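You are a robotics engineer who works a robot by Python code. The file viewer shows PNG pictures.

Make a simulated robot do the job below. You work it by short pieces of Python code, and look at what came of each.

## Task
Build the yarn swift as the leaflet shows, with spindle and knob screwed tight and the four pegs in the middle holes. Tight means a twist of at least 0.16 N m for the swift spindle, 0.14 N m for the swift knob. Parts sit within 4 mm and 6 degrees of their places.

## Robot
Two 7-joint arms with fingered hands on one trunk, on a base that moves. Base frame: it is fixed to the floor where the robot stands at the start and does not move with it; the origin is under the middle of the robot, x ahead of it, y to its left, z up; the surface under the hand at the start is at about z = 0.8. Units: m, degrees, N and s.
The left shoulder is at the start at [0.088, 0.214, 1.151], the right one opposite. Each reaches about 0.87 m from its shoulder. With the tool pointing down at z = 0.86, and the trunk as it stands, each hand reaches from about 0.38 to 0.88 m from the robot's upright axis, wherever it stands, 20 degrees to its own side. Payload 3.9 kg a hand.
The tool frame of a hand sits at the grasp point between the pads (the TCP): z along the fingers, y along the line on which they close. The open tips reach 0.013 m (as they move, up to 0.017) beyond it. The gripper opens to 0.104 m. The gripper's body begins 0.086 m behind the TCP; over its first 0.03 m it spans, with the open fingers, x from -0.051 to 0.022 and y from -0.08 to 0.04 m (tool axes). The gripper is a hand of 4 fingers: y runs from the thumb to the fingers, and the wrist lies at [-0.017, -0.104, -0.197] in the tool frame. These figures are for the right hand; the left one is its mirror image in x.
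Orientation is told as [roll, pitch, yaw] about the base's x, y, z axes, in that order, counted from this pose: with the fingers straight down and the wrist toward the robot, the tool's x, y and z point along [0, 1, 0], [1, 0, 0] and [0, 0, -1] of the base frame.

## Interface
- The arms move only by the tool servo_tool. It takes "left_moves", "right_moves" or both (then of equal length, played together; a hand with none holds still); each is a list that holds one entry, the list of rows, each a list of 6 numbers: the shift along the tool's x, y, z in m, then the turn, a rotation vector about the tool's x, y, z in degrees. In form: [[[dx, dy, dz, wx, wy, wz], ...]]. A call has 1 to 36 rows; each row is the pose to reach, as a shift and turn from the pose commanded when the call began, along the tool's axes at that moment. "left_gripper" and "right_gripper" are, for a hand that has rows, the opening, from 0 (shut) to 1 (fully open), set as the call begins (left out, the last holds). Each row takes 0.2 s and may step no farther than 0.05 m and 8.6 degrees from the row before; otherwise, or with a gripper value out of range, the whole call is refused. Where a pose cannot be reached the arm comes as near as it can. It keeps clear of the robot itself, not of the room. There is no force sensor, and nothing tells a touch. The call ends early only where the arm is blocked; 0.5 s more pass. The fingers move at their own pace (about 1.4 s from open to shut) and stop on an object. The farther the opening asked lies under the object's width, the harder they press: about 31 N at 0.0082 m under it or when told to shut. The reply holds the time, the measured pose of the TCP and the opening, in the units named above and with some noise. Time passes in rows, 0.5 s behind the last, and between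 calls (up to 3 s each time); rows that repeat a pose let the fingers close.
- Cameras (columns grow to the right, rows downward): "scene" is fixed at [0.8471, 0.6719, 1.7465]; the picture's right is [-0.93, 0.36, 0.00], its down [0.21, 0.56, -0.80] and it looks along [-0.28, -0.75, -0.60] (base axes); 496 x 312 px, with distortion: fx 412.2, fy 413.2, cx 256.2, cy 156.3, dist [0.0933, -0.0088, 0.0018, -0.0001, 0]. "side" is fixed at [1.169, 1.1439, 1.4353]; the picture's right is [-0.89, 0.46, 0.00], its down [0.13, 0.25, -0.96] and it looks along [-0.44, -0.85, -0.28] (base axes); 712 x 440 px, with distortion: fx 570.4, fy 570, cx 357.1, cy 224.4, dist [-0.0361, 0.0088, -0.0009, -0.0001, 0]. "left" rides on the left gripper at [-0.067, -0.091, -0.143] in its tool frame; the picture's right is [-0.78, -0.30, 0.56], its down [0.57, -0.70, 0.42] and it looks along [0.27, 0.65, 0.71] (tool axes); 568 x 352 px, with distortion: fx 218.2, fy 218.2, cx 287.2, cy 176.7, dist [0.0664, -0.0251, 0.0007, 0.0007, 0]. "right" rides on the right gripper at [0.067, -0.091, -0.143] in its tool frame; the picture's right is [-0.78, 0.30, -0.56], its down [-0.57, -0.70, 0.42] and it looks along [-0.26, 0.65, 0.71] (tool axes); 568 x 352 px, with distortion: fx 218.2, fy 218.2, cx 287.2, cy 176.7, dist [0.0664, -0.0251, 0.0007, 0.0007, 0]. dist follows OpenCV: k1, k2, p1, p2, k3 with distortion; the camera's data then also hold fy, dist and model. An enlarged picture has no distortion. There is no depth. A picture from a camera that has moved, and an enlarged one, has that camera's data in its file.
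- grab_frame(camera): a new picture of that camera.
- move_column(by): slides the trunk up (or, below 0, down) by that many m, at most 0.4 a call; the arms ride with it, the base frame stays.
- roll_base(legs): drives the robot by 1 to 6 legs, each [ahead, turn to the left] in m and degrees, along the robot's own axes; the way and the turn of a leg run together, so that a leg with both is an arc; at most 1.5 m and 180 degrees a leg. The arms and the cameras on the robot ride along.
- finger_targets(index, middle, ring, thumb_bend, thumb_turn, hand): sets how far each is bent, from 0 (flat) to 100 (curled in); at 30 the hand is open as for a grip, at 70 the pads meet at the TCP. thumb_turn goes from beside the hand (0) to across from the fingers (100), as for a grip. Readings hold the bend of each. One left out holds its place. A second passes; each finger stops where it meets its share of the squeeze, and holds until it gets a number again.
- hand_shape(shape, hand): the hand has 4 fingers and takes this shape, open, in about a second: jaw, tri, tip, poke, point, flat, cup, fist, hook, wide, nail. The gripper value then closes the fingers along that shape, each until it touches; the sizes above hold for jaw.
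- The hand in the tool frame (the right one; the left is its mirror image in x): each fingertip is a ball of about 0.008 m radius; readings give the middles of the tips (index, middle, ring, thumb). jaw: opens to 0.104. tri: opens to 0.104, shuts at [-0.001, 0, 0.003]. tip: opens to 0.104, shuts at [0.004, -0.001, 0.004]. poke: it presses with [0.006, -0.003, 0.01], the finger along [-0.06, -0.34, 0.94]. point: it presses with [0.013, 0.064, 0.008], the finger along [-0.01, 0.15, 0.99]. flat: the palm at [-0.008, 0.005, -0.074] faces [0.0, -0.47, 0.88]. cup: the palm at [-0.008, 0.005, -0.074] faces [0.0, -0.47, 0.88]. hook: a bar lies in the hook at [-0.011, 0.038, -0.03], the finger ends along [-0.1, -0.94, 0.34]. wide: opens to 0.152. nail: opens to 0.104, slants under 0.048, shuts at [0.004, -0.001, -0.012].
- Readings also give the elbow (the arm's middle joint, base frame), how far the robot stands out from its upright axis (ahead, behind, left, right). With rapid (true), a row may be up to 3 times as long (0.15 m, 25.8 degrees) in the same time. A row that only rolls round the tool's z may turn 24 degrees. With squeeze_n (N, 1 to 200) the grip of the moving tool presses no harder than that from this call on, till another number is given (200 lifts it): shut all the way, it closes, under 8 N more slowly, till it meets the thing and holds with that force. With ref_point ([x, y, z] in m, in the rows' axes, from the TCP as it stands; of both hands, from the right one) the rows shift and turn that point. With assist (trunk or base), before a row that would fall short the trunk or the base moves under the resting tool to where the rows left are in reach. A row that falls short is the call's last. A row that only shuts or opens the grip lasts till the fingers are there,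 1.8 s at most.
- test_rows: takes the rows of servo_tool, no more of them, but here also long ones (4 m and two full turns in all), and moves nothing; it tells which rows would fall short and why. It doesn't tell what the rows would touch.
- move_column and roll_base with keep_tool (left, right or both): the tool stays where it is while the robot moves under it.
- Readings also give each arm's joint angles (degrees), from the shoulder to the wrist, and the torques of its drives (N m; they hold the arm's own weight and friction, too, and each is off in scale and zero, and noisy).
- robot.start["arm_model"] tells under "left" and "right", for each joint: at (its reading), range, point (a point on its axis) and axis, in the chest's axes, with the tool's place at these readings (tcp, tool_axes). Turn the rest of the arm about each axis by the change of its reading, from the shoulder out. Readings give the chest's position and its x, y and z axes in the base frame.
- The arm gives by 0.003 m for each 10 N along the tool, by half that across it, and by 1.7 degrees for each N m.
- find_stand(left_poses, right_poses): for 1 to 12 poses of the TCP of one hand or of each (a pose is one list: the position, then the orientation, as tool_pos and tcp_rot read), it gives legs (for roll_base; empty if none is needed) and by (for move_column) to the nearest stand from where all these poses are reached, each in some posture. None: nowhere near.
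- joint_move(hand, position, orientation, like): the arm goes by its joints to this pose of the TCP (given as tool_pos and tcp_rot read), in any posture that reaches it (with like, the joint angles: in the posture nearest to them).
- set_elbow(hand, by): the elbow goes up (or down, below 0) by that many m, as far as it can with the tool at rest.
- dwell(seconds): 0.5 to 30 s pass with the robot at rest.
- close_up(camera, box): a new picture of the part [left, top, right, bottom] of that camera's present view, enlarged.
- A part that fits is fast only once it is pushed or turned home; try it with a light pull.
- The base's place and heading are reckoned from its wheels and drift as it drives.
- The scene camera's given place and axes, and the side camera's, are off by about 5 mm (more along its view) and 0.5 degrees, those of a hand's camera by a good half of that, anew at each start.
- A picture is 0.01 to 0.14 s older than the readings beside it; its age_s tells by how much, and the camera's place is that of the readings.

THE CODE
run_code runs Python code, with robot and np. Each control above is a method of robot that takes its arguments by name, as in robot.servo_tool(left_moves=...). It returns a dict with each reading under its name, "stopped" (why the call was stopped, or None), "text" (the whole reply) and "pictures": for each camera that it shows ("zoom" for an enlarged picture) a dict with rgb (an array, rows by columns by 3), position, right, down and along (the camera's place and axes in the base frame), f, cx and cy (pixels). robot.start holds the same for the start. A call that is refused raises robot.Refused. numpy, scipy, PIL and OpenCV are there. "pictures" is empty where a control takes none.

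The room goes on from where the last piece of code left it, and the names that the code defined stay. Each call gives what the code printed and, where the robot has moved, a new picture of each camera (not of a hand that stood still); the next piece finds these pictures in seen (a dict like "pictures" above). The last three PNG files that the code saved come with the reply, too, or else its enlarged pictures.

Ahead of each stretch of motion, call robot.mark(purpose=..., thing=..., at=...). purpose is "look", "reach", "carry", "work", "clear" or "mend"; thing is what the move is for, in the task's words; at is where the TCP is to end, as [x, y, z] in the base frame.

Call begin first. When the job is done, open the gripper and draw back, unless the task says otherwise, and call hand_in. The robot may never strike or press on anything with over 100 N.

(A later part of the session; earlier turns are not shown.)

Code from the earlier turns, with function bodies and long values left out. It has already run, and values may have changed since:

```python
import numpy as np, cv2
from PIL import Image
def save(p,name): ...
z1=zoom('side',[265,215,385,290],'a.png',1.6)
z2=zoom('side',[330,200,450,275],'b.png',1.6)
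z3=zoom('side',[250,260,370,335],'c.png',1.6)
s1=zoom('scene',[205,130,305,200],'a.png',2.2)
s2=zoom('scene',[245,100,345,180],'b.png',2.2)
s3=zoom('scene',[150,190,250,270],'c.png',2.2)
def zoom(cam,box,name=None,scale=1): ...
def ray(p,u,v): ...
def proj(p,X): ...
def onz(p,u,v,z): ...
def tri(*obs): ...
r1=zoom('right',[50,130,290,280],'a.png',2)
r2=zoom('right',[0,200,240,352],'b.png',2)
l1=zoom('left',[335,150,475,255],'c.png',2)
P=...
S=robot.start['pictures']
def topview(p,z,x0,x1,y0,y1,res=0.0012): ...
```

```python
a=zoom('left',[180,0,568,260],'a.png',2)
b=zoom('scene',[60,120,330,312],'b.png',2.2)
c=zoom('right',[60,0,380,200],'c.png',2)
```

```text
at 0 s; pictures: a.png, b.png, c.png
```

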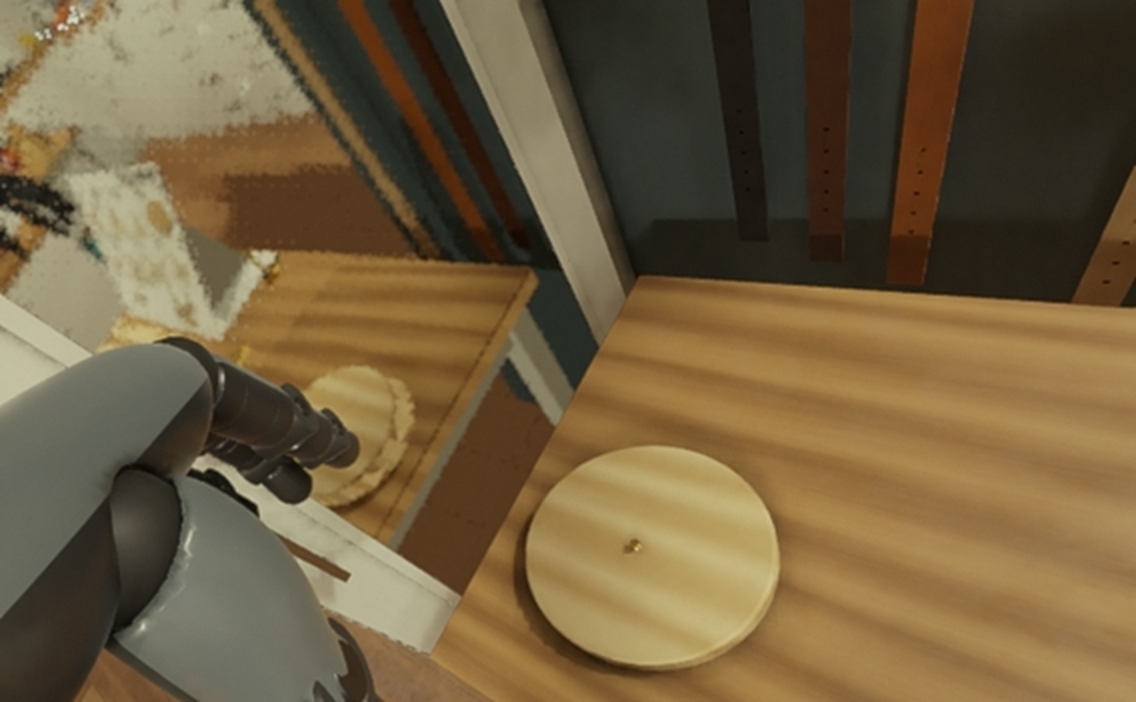

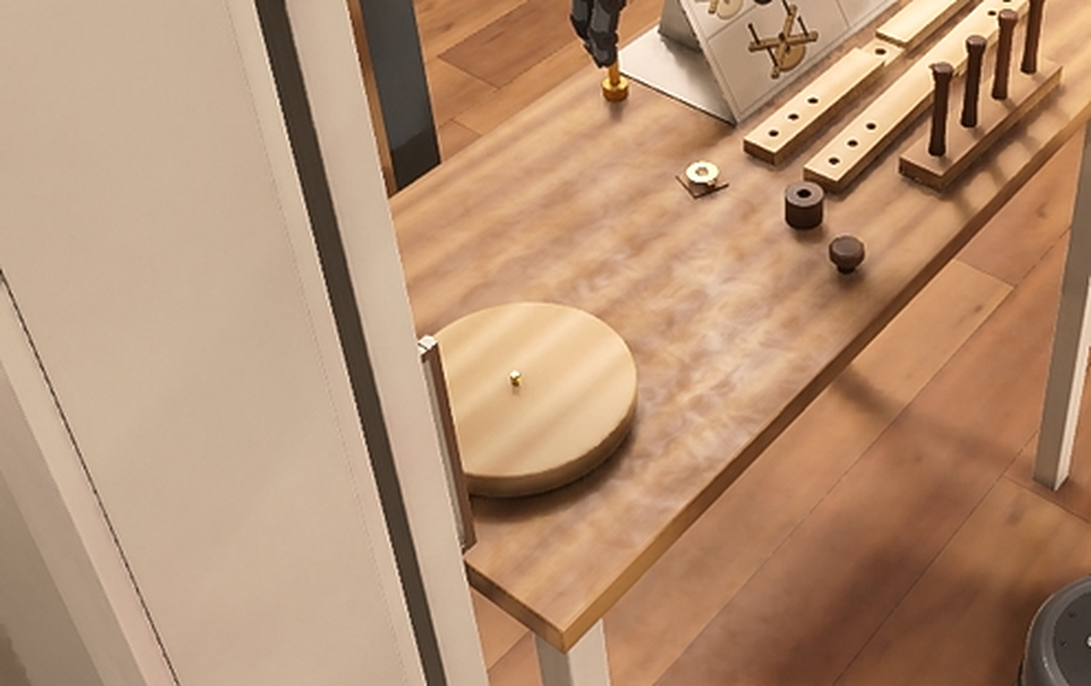

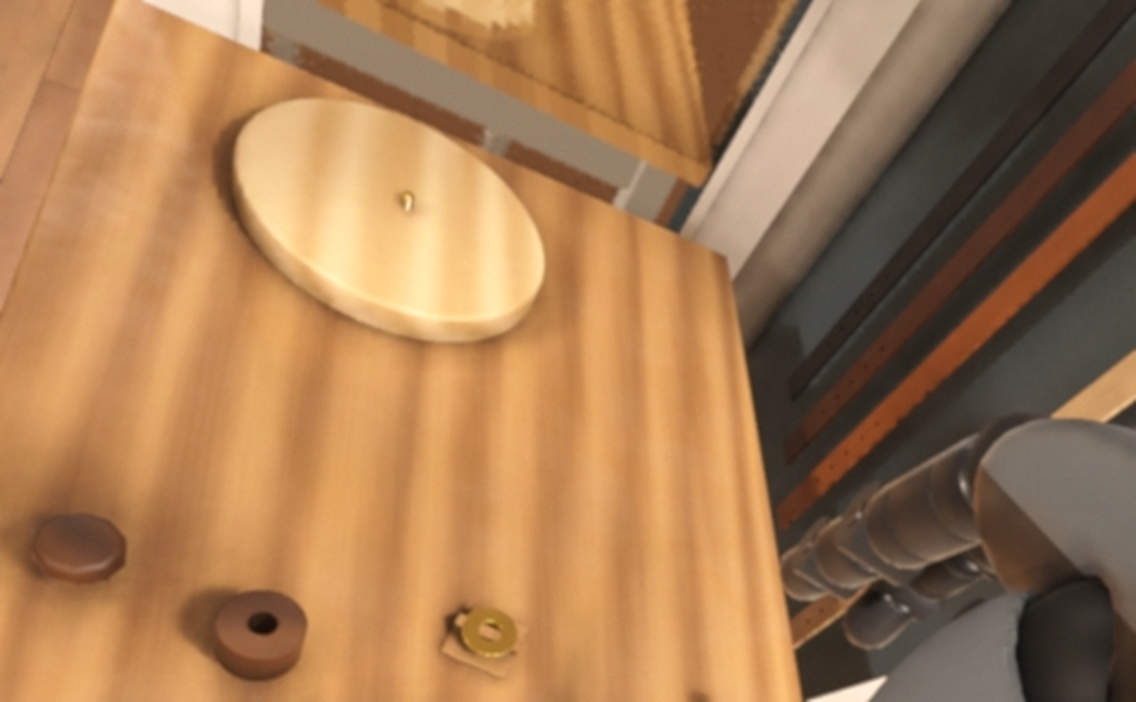

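```python
from scipy.spatial.transform import Rotation as Rot
R0=np.array([[0,1,0],[1,0,0],[0,0,-1.]]).T
def rpy2R(r): return Rot.from_euler('xyz',r,degrees=True).as_matrix()@R0
def R2rpy(R): return Rot.from_matrix(R@R0.T).as_euler('xyz',degrees=True)
def tips(st,h): return np.array(st[h+'_tool_pos'])+np.array(st[h+'_fingertips'])@rpy2R(st[h+'_tcp_rot']).T
def draw(p,name,pts,r=None,col=(0,255,0),lines=None):
    s=p.get('scale',1)
    im=np.array(Image.fromarray(p['rgb']).resize((int(round(p['rgb'].shape[1]*s)),int(round(p['rgb'].shape[0]*s))),Image.LANCZOS))
    if pts is not None and len(pts):
        pts=np.atleast_2d(pts)
        for X,(u,v) in zip(pts,proj(p,pts)):
            if abs(u)>5000 or abs(v)>5000: continue
            cv2.drawMarker(im,(int(round(u)),int(round(v))),col,cv2.MARKER_CROSS,7,1)
            if r: cv2.circle(im,(int(round(u)),int(round(v))),int(r*p['f']*s/((X-p['position'])@p['along'])),col,1)
    if lines:
        for L in lines:
            uv=proj(p,L); cv2.polylines(im,[np.round(uv*16).astype('int32')],False,col,1,cv2.LINE_AA,4)
    Image.fromarray(im).save(name)
T=np.r_[tips(robot.start,'left'),tips(robot.start,'right')]
fa=zoom('side',[285,105,385,170],None,1.6); draw(fa,'a.png',T,0.008)
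fb=zoom('scene',[190,85,280,150],None,2.2); draw(fb,'b.png',T,0.008)
fc=zoom('right',[200,100,400,340],None,2); draw(fc,'c.png',T,0.008)
```

```text
at 0 s; pictures: a.png, b.png, c.png
```

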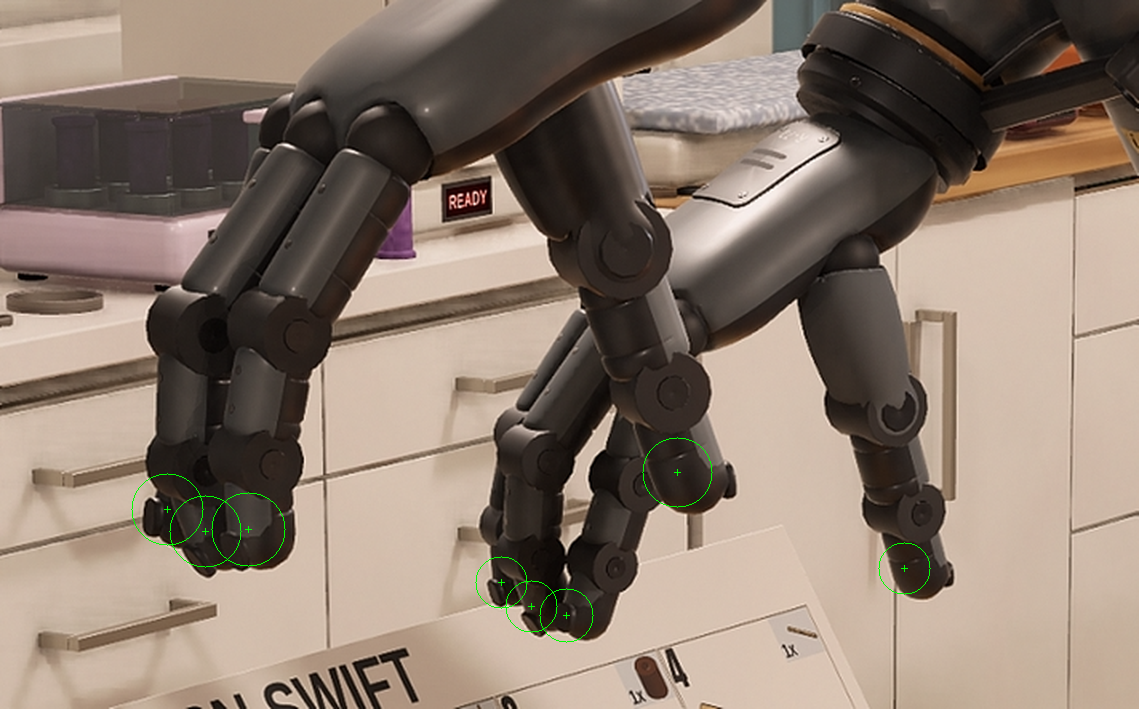

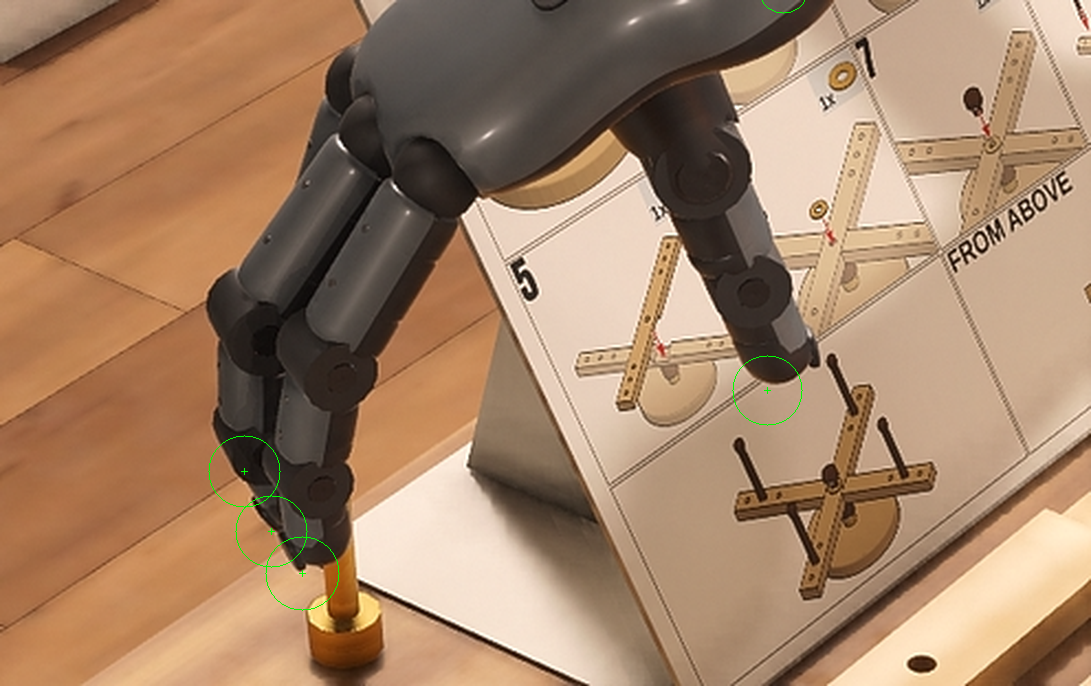

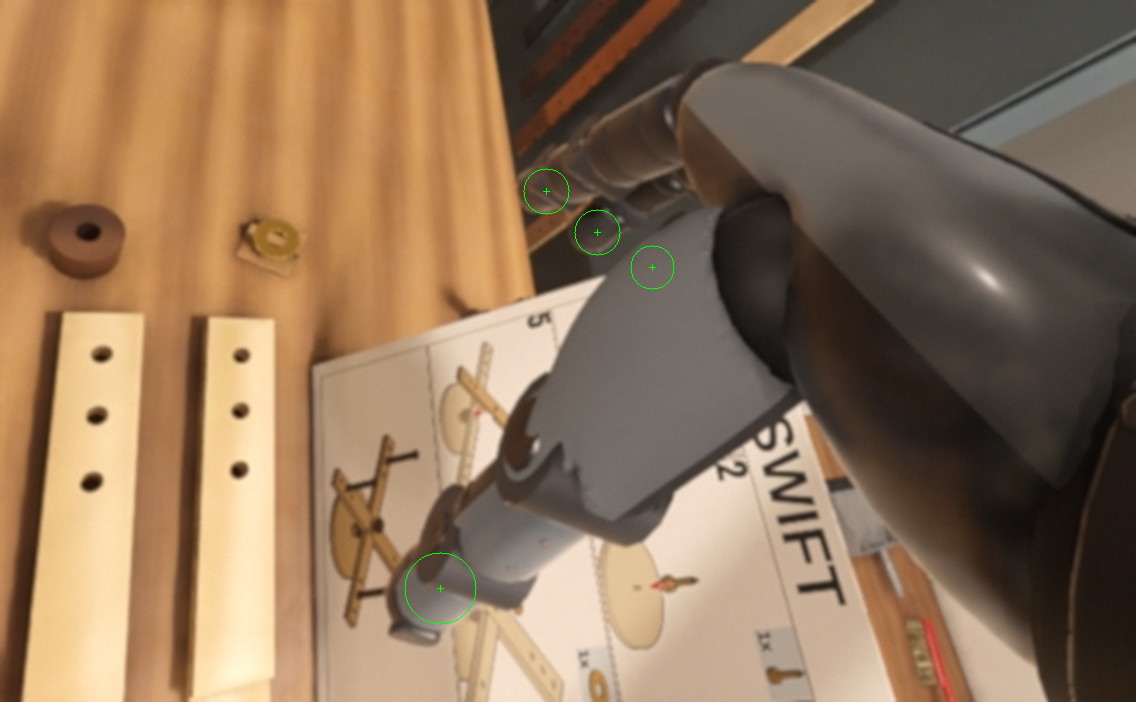

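```python
from scipy.optimize import least_squares
for n,c in [('z1','side'),('z2','side'),('z3','side'),('fa','side'),('s1','scene'),('s2','scene'),('s3','scene'),('fb','scene'),('r1','right'),('r2','right'),('fc','right'),('l1','left'),('a','left'),('b','scene'),('c','right')]:
    globals()[n]['cam']=c
la,sb,rc=a,b,c
def zoom(cam,box,name=None,scale=None):
    if scale is None: scale={'side':1.6,'scene':2.2}.get(cam,2)
    r=robot.close_up(camera=cam,box=[int(round(x)) for x in box]); p=dict(r['pictures']['zoom']); p['scale']=scale; p['cam']=cam
    if name: draw(p,name,None)
    return p
CAL={c:np.zeros(6) for c in ('scene','side','left','right')}
def corr(p,d=None):
    if p.get('corrected'): return p
    d=CAL[p['cam']] if d is None else d
    M=np.stack([p['right'],p['down'],p['along']],1)
    U,_,Vt=np.linalg.svd(M); M=U@Vt
    q=dict(p); q['position']=np.array(p['position'])+M@d[:3]
    M2=M@Rot.from_rotvec(d[3:]).as_matrix()
    q['right'],q['down'],q['along']=M2.T; q['corrected']=True
    return q
P['stud'].append((rc,407,195))
P['tcornerNL']=[(sb,567,629)]
del P['tcornerNL']
P['tcornerFL']=[(la,637,276),(rc,727,257)]
P['Lcor1']=[(z1,618,359),(s1,511,278),(r1,693,366)]
P['Lcor2']=[(z1,715,378),(s1,595,316),(r1,590,363)]
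P['Ucor2']=[(z1,906,418),(s1,762,393),(r1,360,354)]
P['Ucor1']=[(s1,673,354),(r1,488,356)]
P['rackc']=[(z2,468,506),(s2,541,543),(r2,457,214)]
KN=[(fa,688,477,T[3],6),(fa,918,574,T[7],5),(fb,774,347,T[3],6),(fa,259,533,T[2],6),(fb,317,529,T[2],6),(fc,436,588,T[7],8),(fc,597,232,T[5],5)]
def BA(P,KN,planes,verbose=True):
    cams=list(CAL); names=list(P)
    X0=np.array([tri(*[(corr(o[0]),o[1],o[2]) for o in P[k]])[0] for k in names])
    def res(x):
        D={c:x[6*i:6*i+6] for i,c in enumerate(cams)}; X=x[24:].reshape(-1,3); out=[]; cache={}
        def cp(p):
            if id(p) not in cache: cache[id(p)]=corr(p,D[p['cam']])
            return cache[id(p)]
        for k,Xi in zip(names,X):
            for o in P[k]:
                sg=o[3] if len(o)>3 else (3 if k in('knob','peg1','peg2','spcollar','stud','Uc') else 1.2)
                out+=list((proj(cp(o[0]),Xi)[0]-o[1:3])/sg)
        for p,u,v,Xk,sg in KN: out+=list((proj(cp(p),Xk)[0]-[u,v])/sg)
        for pl in planes:
            zz=np.array([X[names.index(k),2] for k in pl]); out+=list((zz-zz.mean())/0.0003)
        for c in cams:
            k=1 if c in('scene','side') else .55
            out+=list(D[c]/(k*np.array([.004,.004,.008,.007,.007,.007])))
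        return np.array(out)
    s=least_squares(res,np.r_[np.concatenate([CAL[c] for c in cams]),X0.ravel()],x_scale=0.001,loss='soft_l1',f_scale=2)
    for i,c in enumerate(cams): CAL[c]=s.x[6*i:6*i+6]
    X=dict(zip(names,s.x[24:].reshape(-1,3)))
    if verbose:
        print('rms',np.sqrt((s.fun**2).mean()))
        for c in cams: print(c,CAL[c][:3]*1000,np.degrees(CAL[c][3:]))
        for k in names: print(k,X[k],[tuple(np.round(proj(corr(o[0]),X[k])[0]-o[1:3],1)) for o in P[k]])
        for p,u,v,Xk,sg in KN: print(p['cam'],proj(corr(p),Xk)[0]-[u,v])
    return X
np.set_printoptions(legacy='1.25')
planes=[['L1','L2','L3','L4','L6','U1','U2','U3','U4','U6','Uc','Lcor1','Lcor2','Ucor1','Ucor2'],['peg1','peg2','peg3','peg4']]
X=BA(P,KN,planes)
```

```text
Traceback (most recent call last):
  File "code10", line 3, in <module>
    globals()[n]['cam']=c
    ~~~~~~~~~~~~^^^^^^^
TypeError: 'str' object does not support item assignment
at 0 s; pictures: none, as the robot has not moved
```

```python
la,sb=a,b
def zoom(cam,box,name=None,scale=None):
    if scale is None: scale={'side':1.6,'scene':2.2}.get(cam,2)
    r=robot.close_up(camera=cam,box=[int(round(x)) for x in box]); p=dict(r['pictures']['zoom']); p['scale']=scale; p['cam']=cam
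    if name: draw(p,name,None)
    return p
rc=zoom('right',[60,0,380,200])
CAL={c:np.zeros(6) for c in ('scene','side','left','right')}
def corr(p,d=None):
    if p.get('corrected'): return p
    d=CAL[p['cam']] if d is None else d
    M=np.stack([p['right'],p['down'],p['along']],1)
    U,_,Vt=np.linalg.svd(M); M=U@Vt
    q=dict(p); q['position']=np.array(p['position'])+M@d[:3]
    M2=M@Rot.from_rotvec(d[3:]).as_matrix()
    q['right'],q['down'],q['along']=M2.T; q['corrected']=True
    return q
P['stud'].append((rc,407,195))
P['tcornerFL']=[(la,637,276,3),(rc,727,257,3)]
P['Lcor1']=[(z1,618,359),(s1,511,278),(r1,693,366)]
P['Lcor2']=[(z1,715,378),(s1,595,316),(r1,590,363)]
P['Ucor2']=[(z1,906,418),(s1,762,393),(r1,360,354)]
P['Ucor1']=[(s1,673,354),(r1,488,356)]
P['rackc']=[(z2,468,506),(s2,541,543),(r2,457,214)]
KN=[(fa,688,477,T[3],6),(fa,918,574,T[7],5),(fb,774,347,T[3],6),(fa,259,533,T[2],6),(fb,317,529,T[2],6),(fc,436,588,T[7],8),(fc,597,232,T[5],5)]
def BA(P,KN,planes,verbose=True):
    cams=list(CAL); names=list(P)
    X0=np.array([tri(*[(corr(o[0]),o[1],o[2]) for o in P[k]])[0] for k in names])
    def res(x):
        D={c:x[6*i:6*i+6] for i,c in enumerate(cams)}; X=x[24:].reshape(-1,3); out=[]; cache={}
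        def cp(p):
            if id(p) not in cache: cache[id(p)]=corr(p,D[p['cam']])
            return cache[id(p)]
        for k,Xi in zip(names,X):
            for o in P[k]:
                sg=o[3] if len(o)>3 else (3 if k in('knob','peg1','peg2','spcollar','stud','Uc') else 1.2)
                out+=list((proj(cp(o[0]),Xi)[0]-o[1:3])/sg)
        for p,u,v,Xk,sg in KN: out+=list((proj(cp(p),Xk)[0]-[u,v])/sg)
        for pl in planes:
            zz=np.array([X[names.index(k),2] for k in pl]); out+=list((zz-zz.mean())/0.0003)
        for c in cams:
            k=1 if c in('scene','side') else .55
            out+=list(D[c]/(k*np.array([.004,.004,.008,.007,.007,.007])))
        return np.array(out)
    s=least_squares(res,np.r_[np.concatenate([CAL[c] for c in cams]),X0.ravel()],x_scale=0.001,loss='soft_l1',f_scale=2)
    for i,c in enumerate(cams): CAL[c]=s.x[6*i:6*i+6]
    X=dict(zip(names,s.x[24:].reshape(-1,3)))
    if verbose:
        print('rms',np.sqrt((s.fun**2).mean()))
        for c in cams: print(c,CAL[c][:3]*1000,np.degrees(CAL[c][3:]))
        for k in names: print(k,X[k],[np.round(proj(corr(o[0]),X[k])[0]-o[1:3],1).tolist() for o in P[k]])
        for p,u,v,Xk,sg in KN: print(p['cam'],proj(corr(p),Xk)[0]-[u,v])
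    return X
planes=[['L1','L2','L3','L4','L6','U1','U2','U3','U4','U6','Uc','Lcor1','Lcor2','Ucor1','Ucor2'],['peg1','peg2','peg3','peg4']]
X=BA(P,KN,planes)
```

```text
rms 0.4123507417041851
scene [ -1.6555   5.4756 -10.9876] [-0.2888 -0.0585  0.5107]
side [ 2.5627 -2.4181  3.1584] [-0.043  -0.1953 -0.056 ]
left [-0.0376  0.6171 -0.6809] [-0.0441  0.0058  0.0234]
right [ 0.579  -0.0469  1.5747] [-0.036   0.1475  0.2543]
L1 [ 0.4085 -0.4513  0.8182] [[-0.1, 0.0], [-0.0, -0.1], [-0.1, -0.0]]
L2 [ 0.3788 -0.47    0.8184] [[0.1, 0.2], [0.1, 0.8], [0.6, 0.3]]
L3 [ 0.3491 -0.4884  0.8183] [[0.8, 0.3], [-0.2, -0.1], [0.6, -0.3]]
U1 [ 0.3691 -0.3869  0.8183] [[0.0, 0.0], [-0.0, 0.2], [0.1, 0.1]]
U2 [ 0.34   -0.4062  0.8183] [[1.0, 0.1], [-0.1, 0.6], [0.8, -0.0]]
U3 [ 0.3108 -0.4255  0.8183] [[0.6, 0.2], [0.5, 0.4], [0.9, -0.2]]
spacer [ 0.4218 -0.3374  0.8304] [[0.2, -0.3], [-0.2, 0.3], [0.1, 0.1]]
washer [ 0.4953 -0.4248  0.8133] [[0.2, 0.2], [0.2, -0.0], [0.5, -0.3]]
knob [ 0.4124 -0.2565  0.827 ] [[-0.9, 1.5], [-0.3, -1.9], [-1.2, -0.1]]
Lc [ 0.2391 -0.5561  0.8103] [[-2.9, -0.3], [0.1, 0.1], [-1.2, 0.6]]
peg1 [ 0.2695 -0.358   0.925 ] [[0.0, -0.0], [-0.3, 0.4], [-0.0, 0.2]]
peg2 [ 0.218  -0.3879  0.925 ] [[1.0, 0.1], [1.3, 0.8], [0.8, -0.1]]
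peg3 [ 0.1661 -0.4189  0.925 ] [[0.2, -0.3], [-0.3, 0.2]]
peg4 [ 0.1147 -0.4487  0.925 ] [[0.1, -0.0], [-0.1, 0.0]]
L4 [ 0.1288 -0.6267  0.8183] [[0.4, 0.6], [-0.4, -0.5]]
L6 [ 0.0685 -0.6645  0.8183] [[-0.2, 0.3], [0.3, -0.2]]
U4 [ 0.0935 -0.5694  0.8183] [[0.1, 0.3], [-0.1, -0.2]]
U6 [ 0.0349 -0.6084  0.8182] [[-0.5, -0.5], [0.7, 0.4]]
Uc [ 0.2025 -0.4982  0.8183] [[-0.5, -0.0], [0.6, 0.1]]
stud [ 0.7373 -0.2028  0.8352] [[-0.0, 0.1], [-0.0, 0.6], [1.1, -0.3]]
spcollar [ 0.533  -0.6011  0.8148] [[0.9, 0.2], [-1.0, -0.3]]
tcornerFL [ 1.021  -0.3847  0.7911] [[0.0, -0.6], [-0.5, 0.1]]
Lcor1 [ 0.4397 -0.455   0.8181] [[-0.2, -0.9], [-0.6, -0.6], [-1.2, -0.1]]
Lcor2 [ 0.4187 -0.4213  0.8182] [[-0.0, -0.3], [0.1, -0.2], [-0.1, -0.3]]
Ucor2 [ 0.3791 -0.3562  0.8182] [[-0.0, -0.6], [0.4, 0.4], [0.3, -0.1]]
Ucor1 [ 0.4007 -0.3898  0.8182] [[-1.0, -0.5], [-0.9, 0.2]]
rackc [ 0.3075 -0.3644  0.8225] [[-0.8, 0.7], [0.7, -1.0], [-0.3, -0.1]]
side [-0.6783 -1.4325]
side [-0.5786 -3.5551]
scene [1.3727 1.0004]
side [-2.5758  0.2984]
scene [0.1195 3.108 ]
right [0.4661 4.0685]
right [-3.0559 -0.4683]
at 0 s; pictures: 023_zoom.png
```

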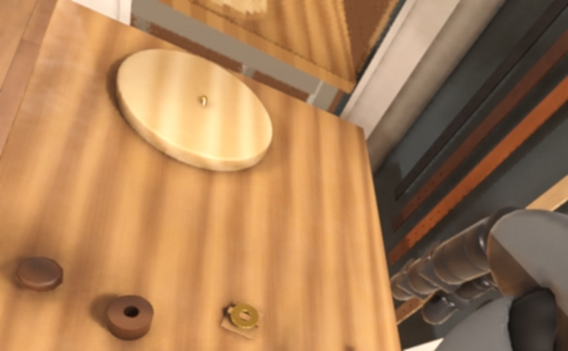

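```python
S={k:dict(v,cam=k) for k,v in robot.start['pictures'].items()}
def look(cam,Xc,half,name=None,scale=None,base=None):
    p=corr(base or S[cam]); u,v=proj(p,Xc)[0]; h=half*p['f']/((np.array(Xc)-p['position'])@p['along'])
    H,W=p['rgb'].shape[:2]; w=h*W/H
    box=[max(0,u-w),max(0,v-h),min(W,u+w),min(H,v+h)]
    return zoom(cam,box,name,scale)
q1=look('side',[0.533,-0.601,0.838],0.052,'a.png')
q2=look('side',[0.416,-0.30,0.815],0.045,'b.png')
q3=look('side',[0.495,-0.425,0.808],0.025,'c.png')
for q in (q1,q2,q3): print(q['f'],q['rgb'].shape)
```

```text
8099.5 (443, 712, 3)
8405.2 (443, 712, 3)
8843.8 (443, 712, 3)
at 0 s; pictures: a.png, b.png, c.png
```

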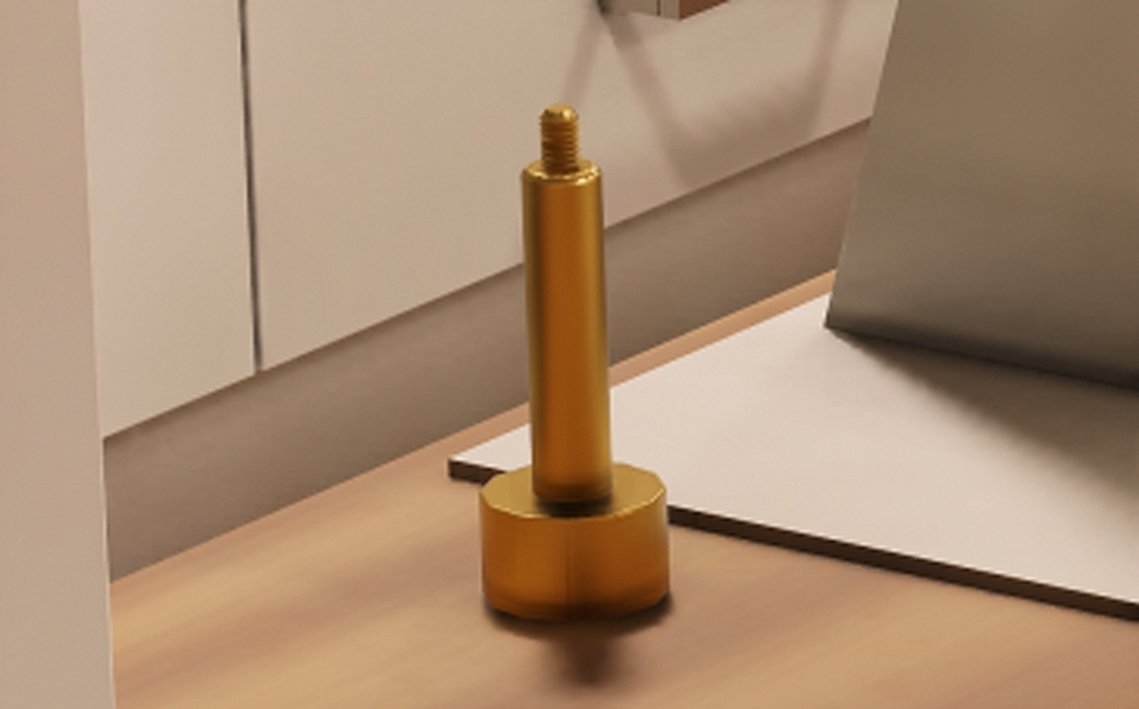

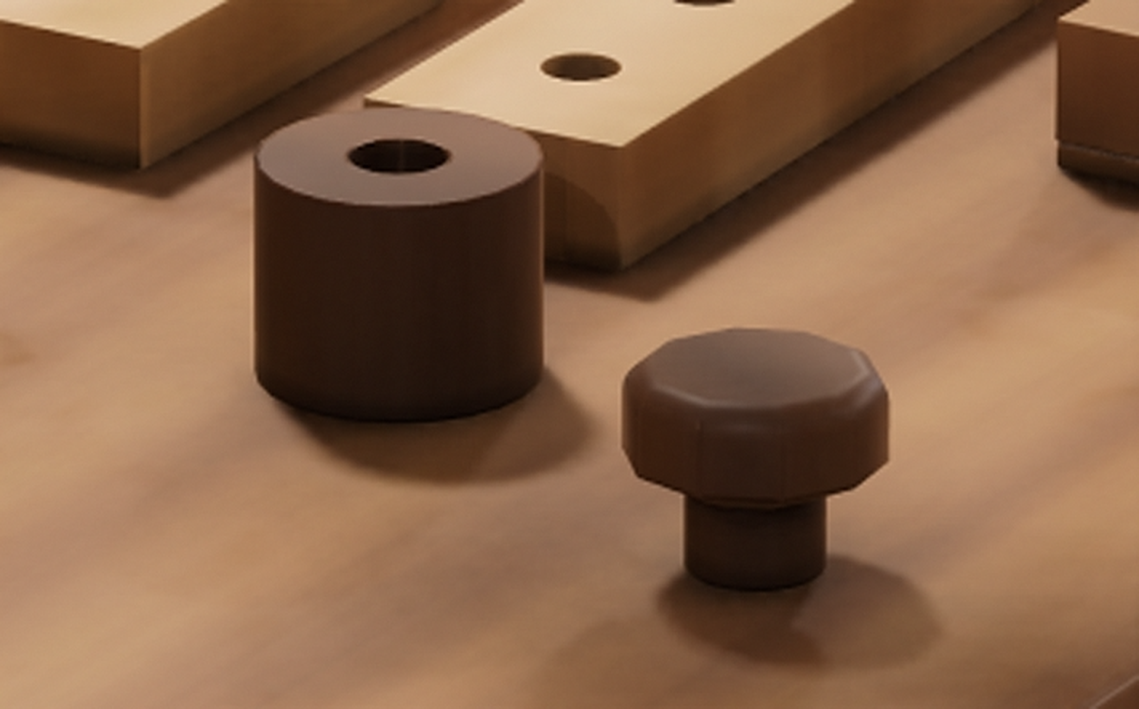

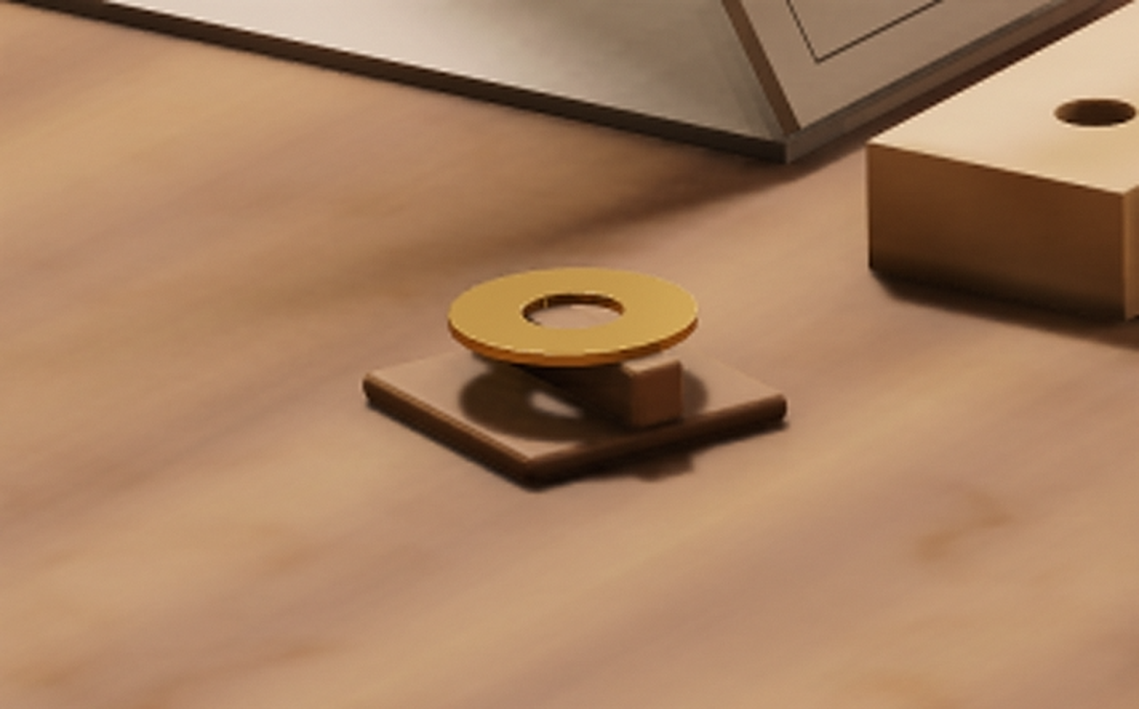

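```python
def onaxis(p,u,v,xy):
    o,d=ray(corr(p),u,v); s=(np.array(xy[:2])-o[:2])@d[:2]/(d[:2]@d[:2]); Xp=o+s*d
    n=np.array([-d[1],d[0]])/np.linalg.norm(d[:2])
    return round(Xp[2],4), round(-(Xp[:2]-xy[:2])@n,4)
def oz(p,u,v,z): return onz(corr(p),u,v,z)
sp=X['spcollar']
print('spindle')
for n,u,v in [('top',559,109),('thrL',541,130),('thrR',579,130),('shL',522,175),('shR',602,173),('colL',481,492),('colR',667,488),('botL',484,592),('botR',670,588)]: print(n,onaxis(q1,u,v,sp))
print('spacer')
for n,u,v in [('L',254,157),('R',545,157),('bL',255,368),('bR',545,368),('hL',347,156),('hR',452,156)]: print(n,onaxis(q2,u,v,X['spacer']))
print('knob')
for n,u,v in [('top',755,362),('L',622,385),('R',889,393),('bL',622,448),('bR',888,458),('nL',684,563),('nR',826,563)]: print(n,onaxis(q2,u,v,X['knob']))
print('U1',onaxis(q2,541,67,X['U1']),onaxis(q2,622,67,X['U1']))
print('arm',onaxis(q2,622,147,X['Ucor2']),onaxis(q2,620,270,X['Ucor2']),onaxis(q2,141,49,X['Lcor2']),onaxis(q2,141,168,X['Lcor2']))
print('washer')
for n,u,v in [('L',448,312),('R',698,310),('hL',522,311),('hR',625,311),('f',573,355),('fb',573,366)]: print(n,onaxis(q3,u,v,X['washer']))
print('stand',[oz(q3,u,v,0.8035) for u,v in [(364,375),(533,462),(786,398)]],oz(q3,630,370,.8115),oz(q3,681,362,.8115))
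q4=look('side',[0.245,-0.372,0.865],0.07,'a.png')
q5=look('side',[0.22,-0.53,0.815],0.04,'b.png')
q6=look('left',X['stud'],0.03,'c.png')
```

```text
spindle
top (np.float64(0.8756), np.float64(-0.0001))
thrL (np.float64(0.8725), np.float64(-0.0028))
thrR (np.float64(0.8723), np.float64(0.0027))
shL (np.float64(0.8656), np.float64(-0.0059))
shR (np.float64(0.8654), np.float64(0.0059))
colL (np.float64(0.8163), np.float64(-0.0137))
colR (np.float64(0.8158), np.float64(0.0139))
botL (np.float64(0.8005), np.float64(-0.0139))
botR (np.float64(0.7999), np.float64(0.0138))
spacer
L (np.float64(0.8304), np.float64(-0.0188))
R (np.float64(0.8302), np.float64(0.0193))
bL (np.float64(0.8009), np.float64(-0.0188))
bR (np.float64(0.8007), np.float64(0.0193))
hL (np.float64(0.8304), np.float64(-0.0066))
hR (np.float64(0.8304), np.float64(0.0071))
knob
top (np.float64(0.8275), np.float64(0.0003))
L (np.float64(0.8243), np.float64(-0.0165))
R (np.float64(0.8235), np.float64(0.0172))
bL (np.float64(0.8158), np.float64(-0.0165))
bR (np.float64(0.8147), np.float64(0.0171))
nL (np.float64(0.8003), np.float64(-0.0086))
nR (np.float64(0.8004), np.float64(0.0094))
U1 (np.float64(0.8183), np.float64(-0.0053)) (np.float64(0.8183), np.float64(0.0058))
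arm (np.float64(0.8183), np.float64(0.0003)) (np.float64(0.8008), np.float64(0.0001)) (np.float64(0.8181), np.float64(-0.0)) (np.float64(0.8008), np.float64(-0.0002))
washer
L (np.float64(0.814), np.float64(-0.0158))
R (np.float64(0.8134), np.float64(0.016))
hL (np.float64(0.8138), np.float64(-0.0064))
hR (np.float64(0.8135), np.float64(0.0067))
f (np.float64(0.8077), np.float64(-0.0))
fb (np.float64(0.8062), np.float64(-0.0))
stand [array([ 0.5176, -0.4408,  0.8035]), array([ 0.5109, -0.402 ,  0.8035]), array([ 0.473 , -0.4083,  0.8035])] [ 0.4951 -0.407   0.8115] [ 0.4882 -0.4067  0.8115]
at 0 s; pictures: a.png, b.png, c.png
```

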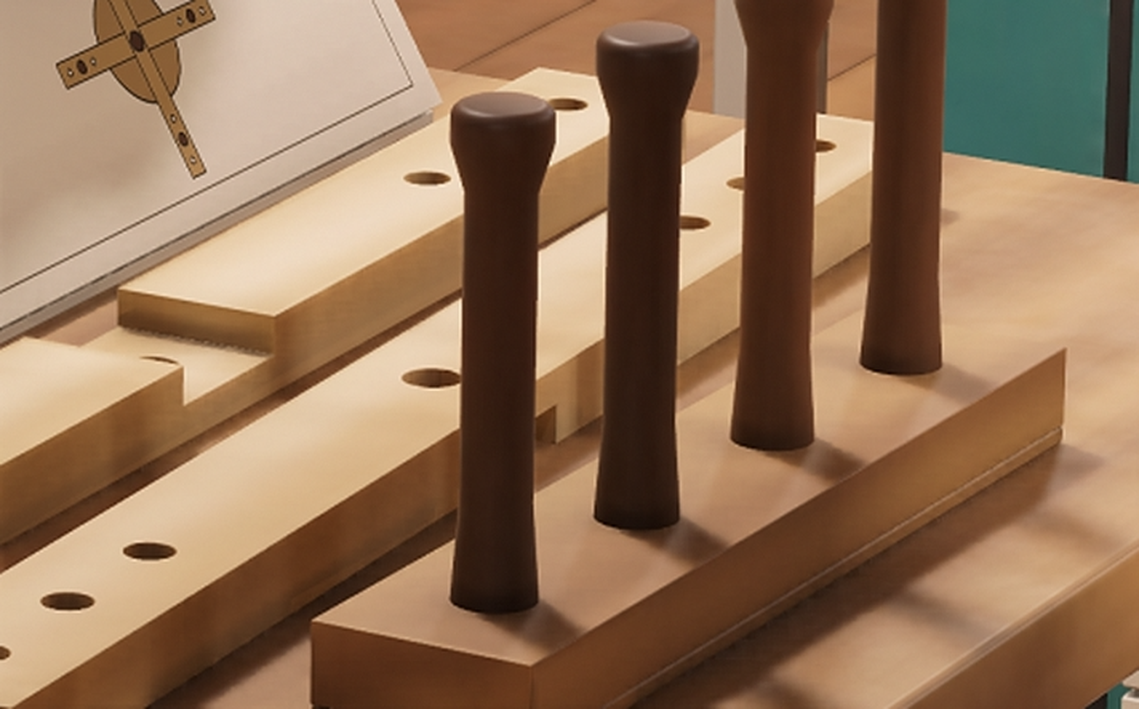

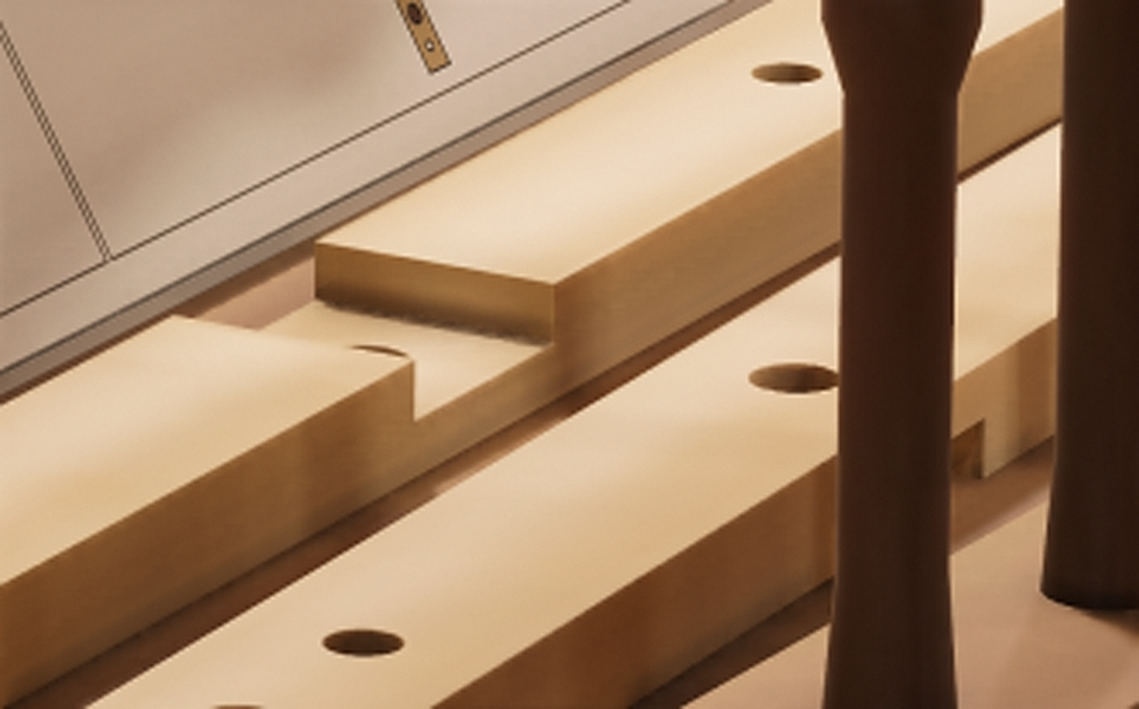

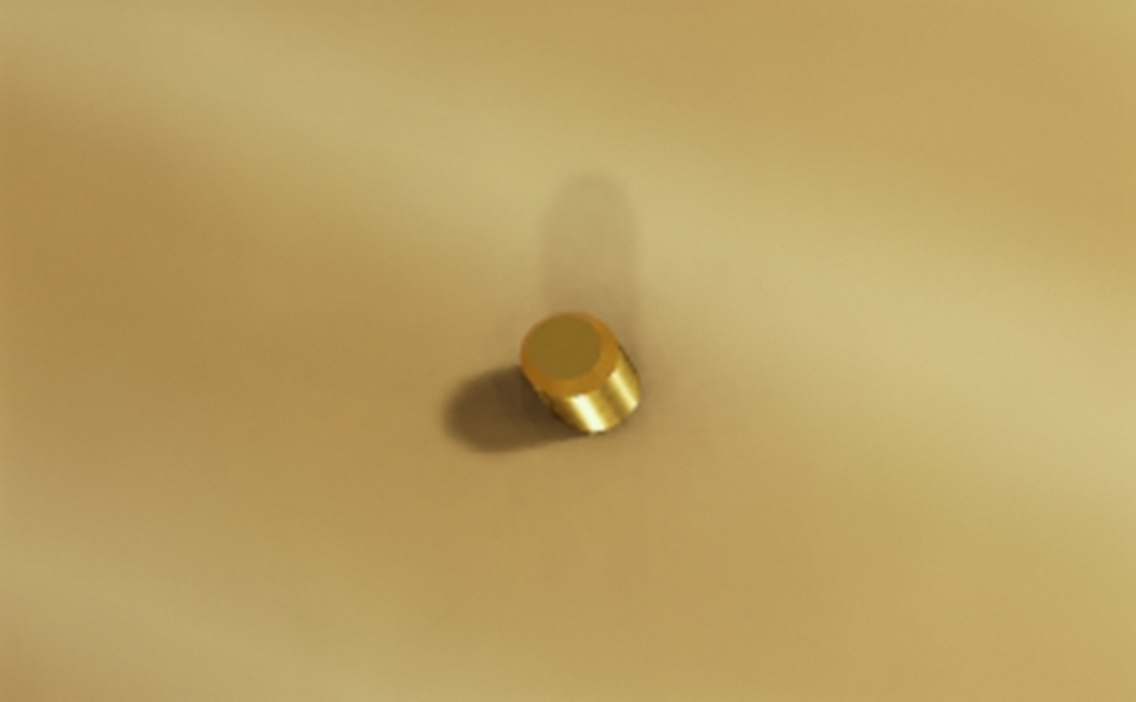

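```python
np.set_printoptions(precision=4,suppress=True,linewidth=160)
def onaxis(p,u,v,xy):
    o,d=ray(corr(p),u,v); s=(np.array(xy[:2])-o[:2])@d[:2]/(d[:2]@d[:2]); Xp=o+s*d
    n=np.array([-d[1],d[0]])/np.linalg.norm(d[:2])
    return round(float(Xp[2]),4), round(float(-(Xp[:2]-xy[:2])@n),4)
for n,u,v in [('top',503,105),('hL',450,125),('hR',556,125),('nL',464,195),('nR',540,195),('sL',460,500),('sR',534,500),('bL',450,598),('bR',539,598)]: print(n,onaxis(q4,u,v,X['peg1']))
zt=0.8183
A=[oz(q5,u,v,zt) for u,v in [(175,316),(413,361),(553,284),(316,243)]]; print(A,np.linalg.norm(A[1]-A[2]),np.linalg.norm(A[0]-A[3]))
print('Uc hole',onaxis(q5,748,378,X['Uc']),'notch',onaxis(q5,553,343,A[2]))
# base circle
def circfit(p,pts,z):
    Q=np.array([oz(p,u,v,z) for u,v in pts])[:,:2]
    s=np.linalg.lstsq(np.c_[2*Q,np.ones(len(Q))],(Q**2).sum(1),rcond=None)[0]
    r=np.sqrt(s[2]+s[:2]@s[:2]); return s[:2],r,np.linalg.norm(Q-s[:2],axis=1)-r
for z in (0.82,0.824,0.826):
    print(z,circfit(s3,[(250,197),(350,137),(480,118),(620,148),(710,222),(735,310)],z),circfit(l1,[(224,370),(270,235),(380,139),(540,104),(700,148),(280,540),(400,618)],z))
print('stud',onaxis(q6,562,346,X['stud']),onaxis(q6,592,385,X['stud']),onaxis(q6,530,380,X['stud']),onaxis(q6,608,325,X['stud']))
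tv=np.array([X['L1'][0]-X['L6'][0],X['L1'][1]-X['L6'][1],0]); tv/=np.linalg.norm(tv)
e1=oz(sb,567,629,0.8); e2=oz(sb,1085,120,0.8); e3=oz(la,637,276,0.8); e4=oz(rc,727,257,.8)
print('table',e1,e2,e3,e4,np.degrees(np.arctan2(*(e1-e2)[1::-1])))
tv=(e1-e2)/np.linalg.norm(e1-e2); nv=np.array([tv[1],-tv[0],0])
nt=lambda Xp:np.round([np.array(Xp)@nv,np.array(Xp)@tv,Xp[2]],3)
for k in X: print(k,nt(X[k]))
print('edges',nt(e1),nt(e2),nt(e3),'mirror image of far corner',nt(oz(la,528,268,.8)),nt(oz(rc,712,168,.8)))
print('leaflet',nt(tri((corr(z1),586,362),(corr(s1),492,243))[0]),nt(oz(z1,163,273,.803)))
```

```text
top (0.9249, 0.0001)
hL (0.9206, -0.0102)
hR (0.921, 0.0105)
nL (0.9063, -0.0073)
nR (0.9066, 0.0076)
sL (0.843, -0.0071)
sR (0.8433, 0.0076)
bL (0.8224, -0.0087)
bR (0.8228, 0.0089)
[array([ 0.267 , -0.5628,  0.8183]), array([ 0.2468, -0.5289,  0.8183]), array([ 0.2117, -0.5512,  0.8183]), array([ 0.2327, -0.5841,  0.8183])] 0.041601445503382545 0.04043074180865294
Uc hole (0.8179, -0.0064) notch (0.8094, 0.0001)
0.82 (array([ 0.7372, -0.2051]), np.float64(0.10083276378455475), array([-0.0012,  0.0019, -0.0001, -0.001 , -0.0002,  0.0006])) (array([ 0.7383, -0.2028]), np.float64(0.10024187651527304), array([-0.0008, -0.0007,  0.0007,  0.0004, -0.0004,  0.0014, -0.0006]))
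0.824 (array([ 0.7377, -0.2013]), np.float64(0.10039848672640082), array([-0.0012,  0.0019, -0.0001, -0.001 , -0.0002,  0.0006])) (array([ 0.7366, -0.2027]), np.float64(0.0994989916200385), array([-0.0008, -0.0007,  0.0007,  0.0004, -0.0004,  0.0014, -0.0006]))
0.826 (array([ 0.7379, -0.1994]), np.float64(0.10018134819731948), array([-0.0012,  0.0019, -0.0001, -0.001 , -0.0002,  0.0006])) (array([ 0.7358, -0.2026]), np.float64(0.09912754917241977), array([-0.0008, -0.0007,  0.0007,  0.0004, -0.0004,  0.0014, -0.0006]))
stud (0.8379, -0.0) (0.8276, 0.0003) (0.8346, -0.0037) (0.8377, 0.0041)
table [0.7582 0.0244 0.8   ] [ 0.0862 -0.374   0.8   ] [ 1.0124 -0.381   0.8   ] [ 1.0069 -0.386   0.8   ] 30.65872705169136
L1 [0.597 0.121 0.818]
L2 [0.597 0.086 0.818]
L3 [0.598 0.051 0.818]
U1 [0.521 0.12  0.818]
U2 [0.523 0.085 0.818]
U3 [0.525 0.05  0.818]
spacer [0.505 0.191 0.83 ]
washer [0.618 0.209 0.813]
knob [0.431 0.224 0.827]
Lc [ 0.6   -0.078  0.81 ]
peg1 [0.445 0.049 0.925]
peg2 [ 0.445 -0.01   0.925]
peg3 [ 0.445 -0.071  0.925]
peg4 [ 0.444 -0.13   0.925]
L4 [ 0.605 -0.209  0.818]
L6 [ 0.607 -0.28   0.818]
U4 [ 0.538 -0.21   0.818]
U6 [ 0.541 -0.28   0.818]
Uc [ 0.532 -0.08   0.818]
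stud [0.55  0.531 0.835]
spcollar [0.789 0.152 0.815]
tcornerFL [0.852 0.682 0.791]
Lcor1 [0.616 0.146 0.818]
Lcor2 [0.576 0.145 0.818]
Ucor2 [0.5   0.144 0.818]
Ucor1 [0.54  0.146 0.818]
rackc [0.47  0.079 0.823]
edges [0.366 0.665 0.8  ] [ 0.366 -0.117  0.8  ] [0.844 0.677 0.8  ] mirror image of far corner [0.843 0.818 0.8  ] [0.844 0.807 0.8  ]
leaflet [0.649 0.117 0.802] [0.837 0.123 0.803]
at 0 s; pictures: none, as the robot has not moved
```

```python
AM=robot.start['arm_model']
def fk(h,q,full=False):
    m=AM[h]; R=np.eye(3); t=np.zeros(3); pts=[];axs=[]
    for a0,qi,p,ax in zip(m['at'],q,m['point'],m['axis']):
        p=np.array(p);ax=np.array(ax)/np.linalg.norm(ax)
        pts.append(R@p+t); axs.append(R@ax)
        th=np.radians(qi-a0); K=np.array([[0,-ax[2],ax[1]],[ax[2],0,-ax[0]],[-ax[1],ax[0],0]])
        Ri=np.eye(3)+np.sin(th)*K+(1-np.cos(th))*K@K
        t=t+R@(p-Ri@p); R=R@Ri
    pos=R@np.array(m['tcp'])+t; Rt=R@np.array(m['tool_axes']).T
    if full: return pos,Rt,np.array(pts),np.array(axs)
    return pos,Rt
def jac(h,q):
    pos,Rt,pts,axs=fk(h,q,True)
    return np.r_[np.cross(axs,pos-pts).T,axs.T],pos,Rt
def ik(h,pos,R,q0,chest=(0,0,1.122,0),it=60,marg=3):
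    Rc=Rot.from_euler('z',chest[3],degrees=True).as_matrix()
    pos=Rc.T@(np.array(pos)-np.array(chest[:3])); R=Rc.T@R
    rg=np.array(AM[h]['range']); lo,hi=rg[:,0]+marg,rg[:,1]-marg
    q=np.clip(np.array(q0,float),lo,hi)
    for i in range(it):
        J,p,Rt=jac(h,q); e=np.r_[pos-p,0.3*Rot.from_matrix(R@Rt.T).as_rotvec()]; J[3:]*=0.3
        err=np.linalg.norm(e)
        if err<2e-4 and i>2: break
        x=(q-(lo+hi)/2)/((hi-lo)/2); W=np.diag(np.clip(1-x**6,0.02,1))
        Jp=W@J.T@np.linalg.inv(J@W@J.T+2e-4*np.eye(6))
        dq=Jp@e+(np.eye(7)-Jp@J)@(-0.05*x**5)*(i<it-15)
        dq*=min(1,0.25/np.abs(dq).max())
        q=np.clip(q+np.degrees(dq),lo,hi)
    return q,err
def yawrange(h,pos,chest,q0,y0=0):
    q,e=ik(h,pos,rpy2R([0,0,y0]),q0,chest,150)
    if e>1e-3: return None
    out=[]
    for s in (-1,1):
        qq=q.copy(); y=y0
        while abs(y-y0)<360:
            q2,e=ik(h,pos,rpy2R([0,0,y+s*10]),qq,chest,30)
            if e>1e-3: break
            qq=q2;y+=s*10
        out.append(y)
    return out,np.round(q)
qR=np.array(robot.start['right_joint angles']); qL=np.array(robot.start['left_joint angles'])
for name,pos in [('here',[0.737,-0.203,0.87]),('45mm',[0.70,-0.225,0.87]),('mid',[0.62,-0.274,0.87]),('mid2',[0.57,-0.26,0.87]),('spindle',[0.533,-0.601,0.86]),('arm',[0.24,-0.556,0.81]),('peg4',[0.115,-0.449,0.91])]:
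    for cz in (1.122,1.25,1.38):
        print(name,cz,yawrange('right',pos,(0,0,cz,0),qR,0 if pos[0]>0.5 else -50))
```

```text
here 1.122 ([-80, 70], array([ 49.,  36., -36.,  78.,  35., -71.,  37.]))
here 1.25 ([-70, 50], array([ 42.,  26., -34.,  65.,  24., -57.,  33.]))
here 1.38 ([-30, 10], array([ 47.,  11., -33.,  27.,  21., -32.,  27.]))
45mm 1.122 ([-100, 90], array([ 42.,  41., -32.,  90.,  34., -74.,  37.]))
45mm 1.25 ([-90, 70], array([ 33.,  29., -30.,  77.,  22., -61.,  32.]))
45mm 1.38 ([-60, 40], array([ 33.,  16., -27.,  51.,  14., -41.,  27.]))
mid 1.122 ([-150, 150], array([ 24.,  47., -20., 109.,  34., -78.,  35.]))
mid 1.25 ([-140, 120], array([ 15.,  32., -19.,  97.,  20., -66.,  27.]))
mid 1.38 ([-100, 80], array([ 14.,  19., -17.,  76.,  11., -48.,  20.]))
mid2 1.122 ([-140, 210], array([ 17.,  49., -19., 120.,  32., -81.,  40.]))
mid2 1.25 ([-170, 200], array([  7.,  33., -19., 108.,  16., -69.,  30.]))
mid2 1.38 ([-130, 110], array([  4.,  18., -17.,  87.,   6., -51.,  21.]))
spindle 1.122 ([-150, 60], array([ 11.,  47.,  25.,  86.,  51., -80., -17.]))
spindle 1.25 ([-140, 40], array([ 11.,  37.,  24.,  75.,  45., -67., -27.]))
spindle 1.38 ([-100, 10], array([ 19.,  34.,  22.,  47.,  48., -50., -44.]))
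arm 1.122 ([-270, 170], array([-25.,   2.,  43., 138.,  14., -84.,  12.]))
arm 1.25 ([-260, 180], array([-27.,  -6.,  38., 121.,   8., -62.,   8.]))
arm 1.38 ([-240, 160], array([-21.,  -8.,  40.,  98.,   6., -42.,   3.]))
peg4 1.122 None
peg4 1.25 None
peg4 1.38 ([-170, 270], array([-63., -19.,  17., 132.,   9., -39.,   9.]))
at 0 s; pictures: none, as the robot has not moved
```

```python
rs=[robot.grab_frame(camera='right') for i in range(6)]
print(rs[0].keys()); print(rs[0]['text'])
for r in rs: print(r.get('right_tool_pos'),r.get('right_tcp_rot'),r.get('right_joint torques'),r['pictures']['right']['position'],r['pictures']['right']['along'],r.get('time_s'))
for pos,yaw,pitch in [([0.57,-0.13,0.82],-25,0),([0.55,-0.17,0.82],-10,0),([0.43,-0.19,0.82],-25,0),([0.44,-0.16,0.82],-35,0),([0.44,-0.16,0.82],-35,-15)]:
    q,e=ik('left',pos,rpy2R([0,pitch,yaw]),qL,it=200); print(pos,yaw,np.round(q),round(e,4),fk('left',q,True)[2][[3,5]]+[0,0,1.122])
```

```text
dict_keys(['stopped', 'text', 'taken', 'pictures'])
taken
None None None [ 0.2477 -0.4369  1.2569] [ 0.6476 -0.2648 -0.7146] None
None None None [ 0.2477 -0.4369  1.2569] [ 0.6476 -0.2648 -0.7146] None
None None None [ 0.2477 -0.4369  1.2569] [ 0.6476 -0.2648 -0.7146] None
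None None None [ 0.2477 -0.4369  1.2569] [ 0.6476 -0.2648 -0.7146] None
None None None [ 0.2477 -0.4369  1.2569] [ 0.6476 -0.2648 -0.7146] None
None None None [ 0.2477 -0.4369  1.2569] [ 0.6476 -0.2648 -0.7146] None
[0.57, -0.13, 0.82] -25 [  83.   26.  -82.   78. -122.   54. -125.] 0.0 [[ 0.3788  0.2419  1.1131]
 [ 0.4824 -0.0706  1.0166]]
[0.55, -0.17, 0.82] -10 [  89.   16.  -85.   73. -125.   64. -104.] 0.0001 [[ 0.3786  0.1824  1.1253]
 [ 0.45   -0.1352  1.0166]]
[0.43, -0.19, 0.82] -25 [  90.   17.  -86.   93. -129.   66.  -99.] 0.0 [[ 0.3797  0.1901  1.1337]
 [ 0.3424 -0.1306  1.0167]]
[0.44, -0.16, 0.82] -35 [  85.   26.  -84.   99. -129.   59. -113.] 0.0001 [[ 0.3796  0.2401  1.1225]
 [ 0.364  -0.0862  1.0167]]
[0.44, -0.16, 0.82] -35 [  87.   28.  -90.  110. -151.   60.  -92.] 0.0001 [[ 0.3794  0.2475  1.1315]
 [ 0.3254 -0.0592  0.983 ]]
at 0 s; pictures: none, as the robot has not moved
```

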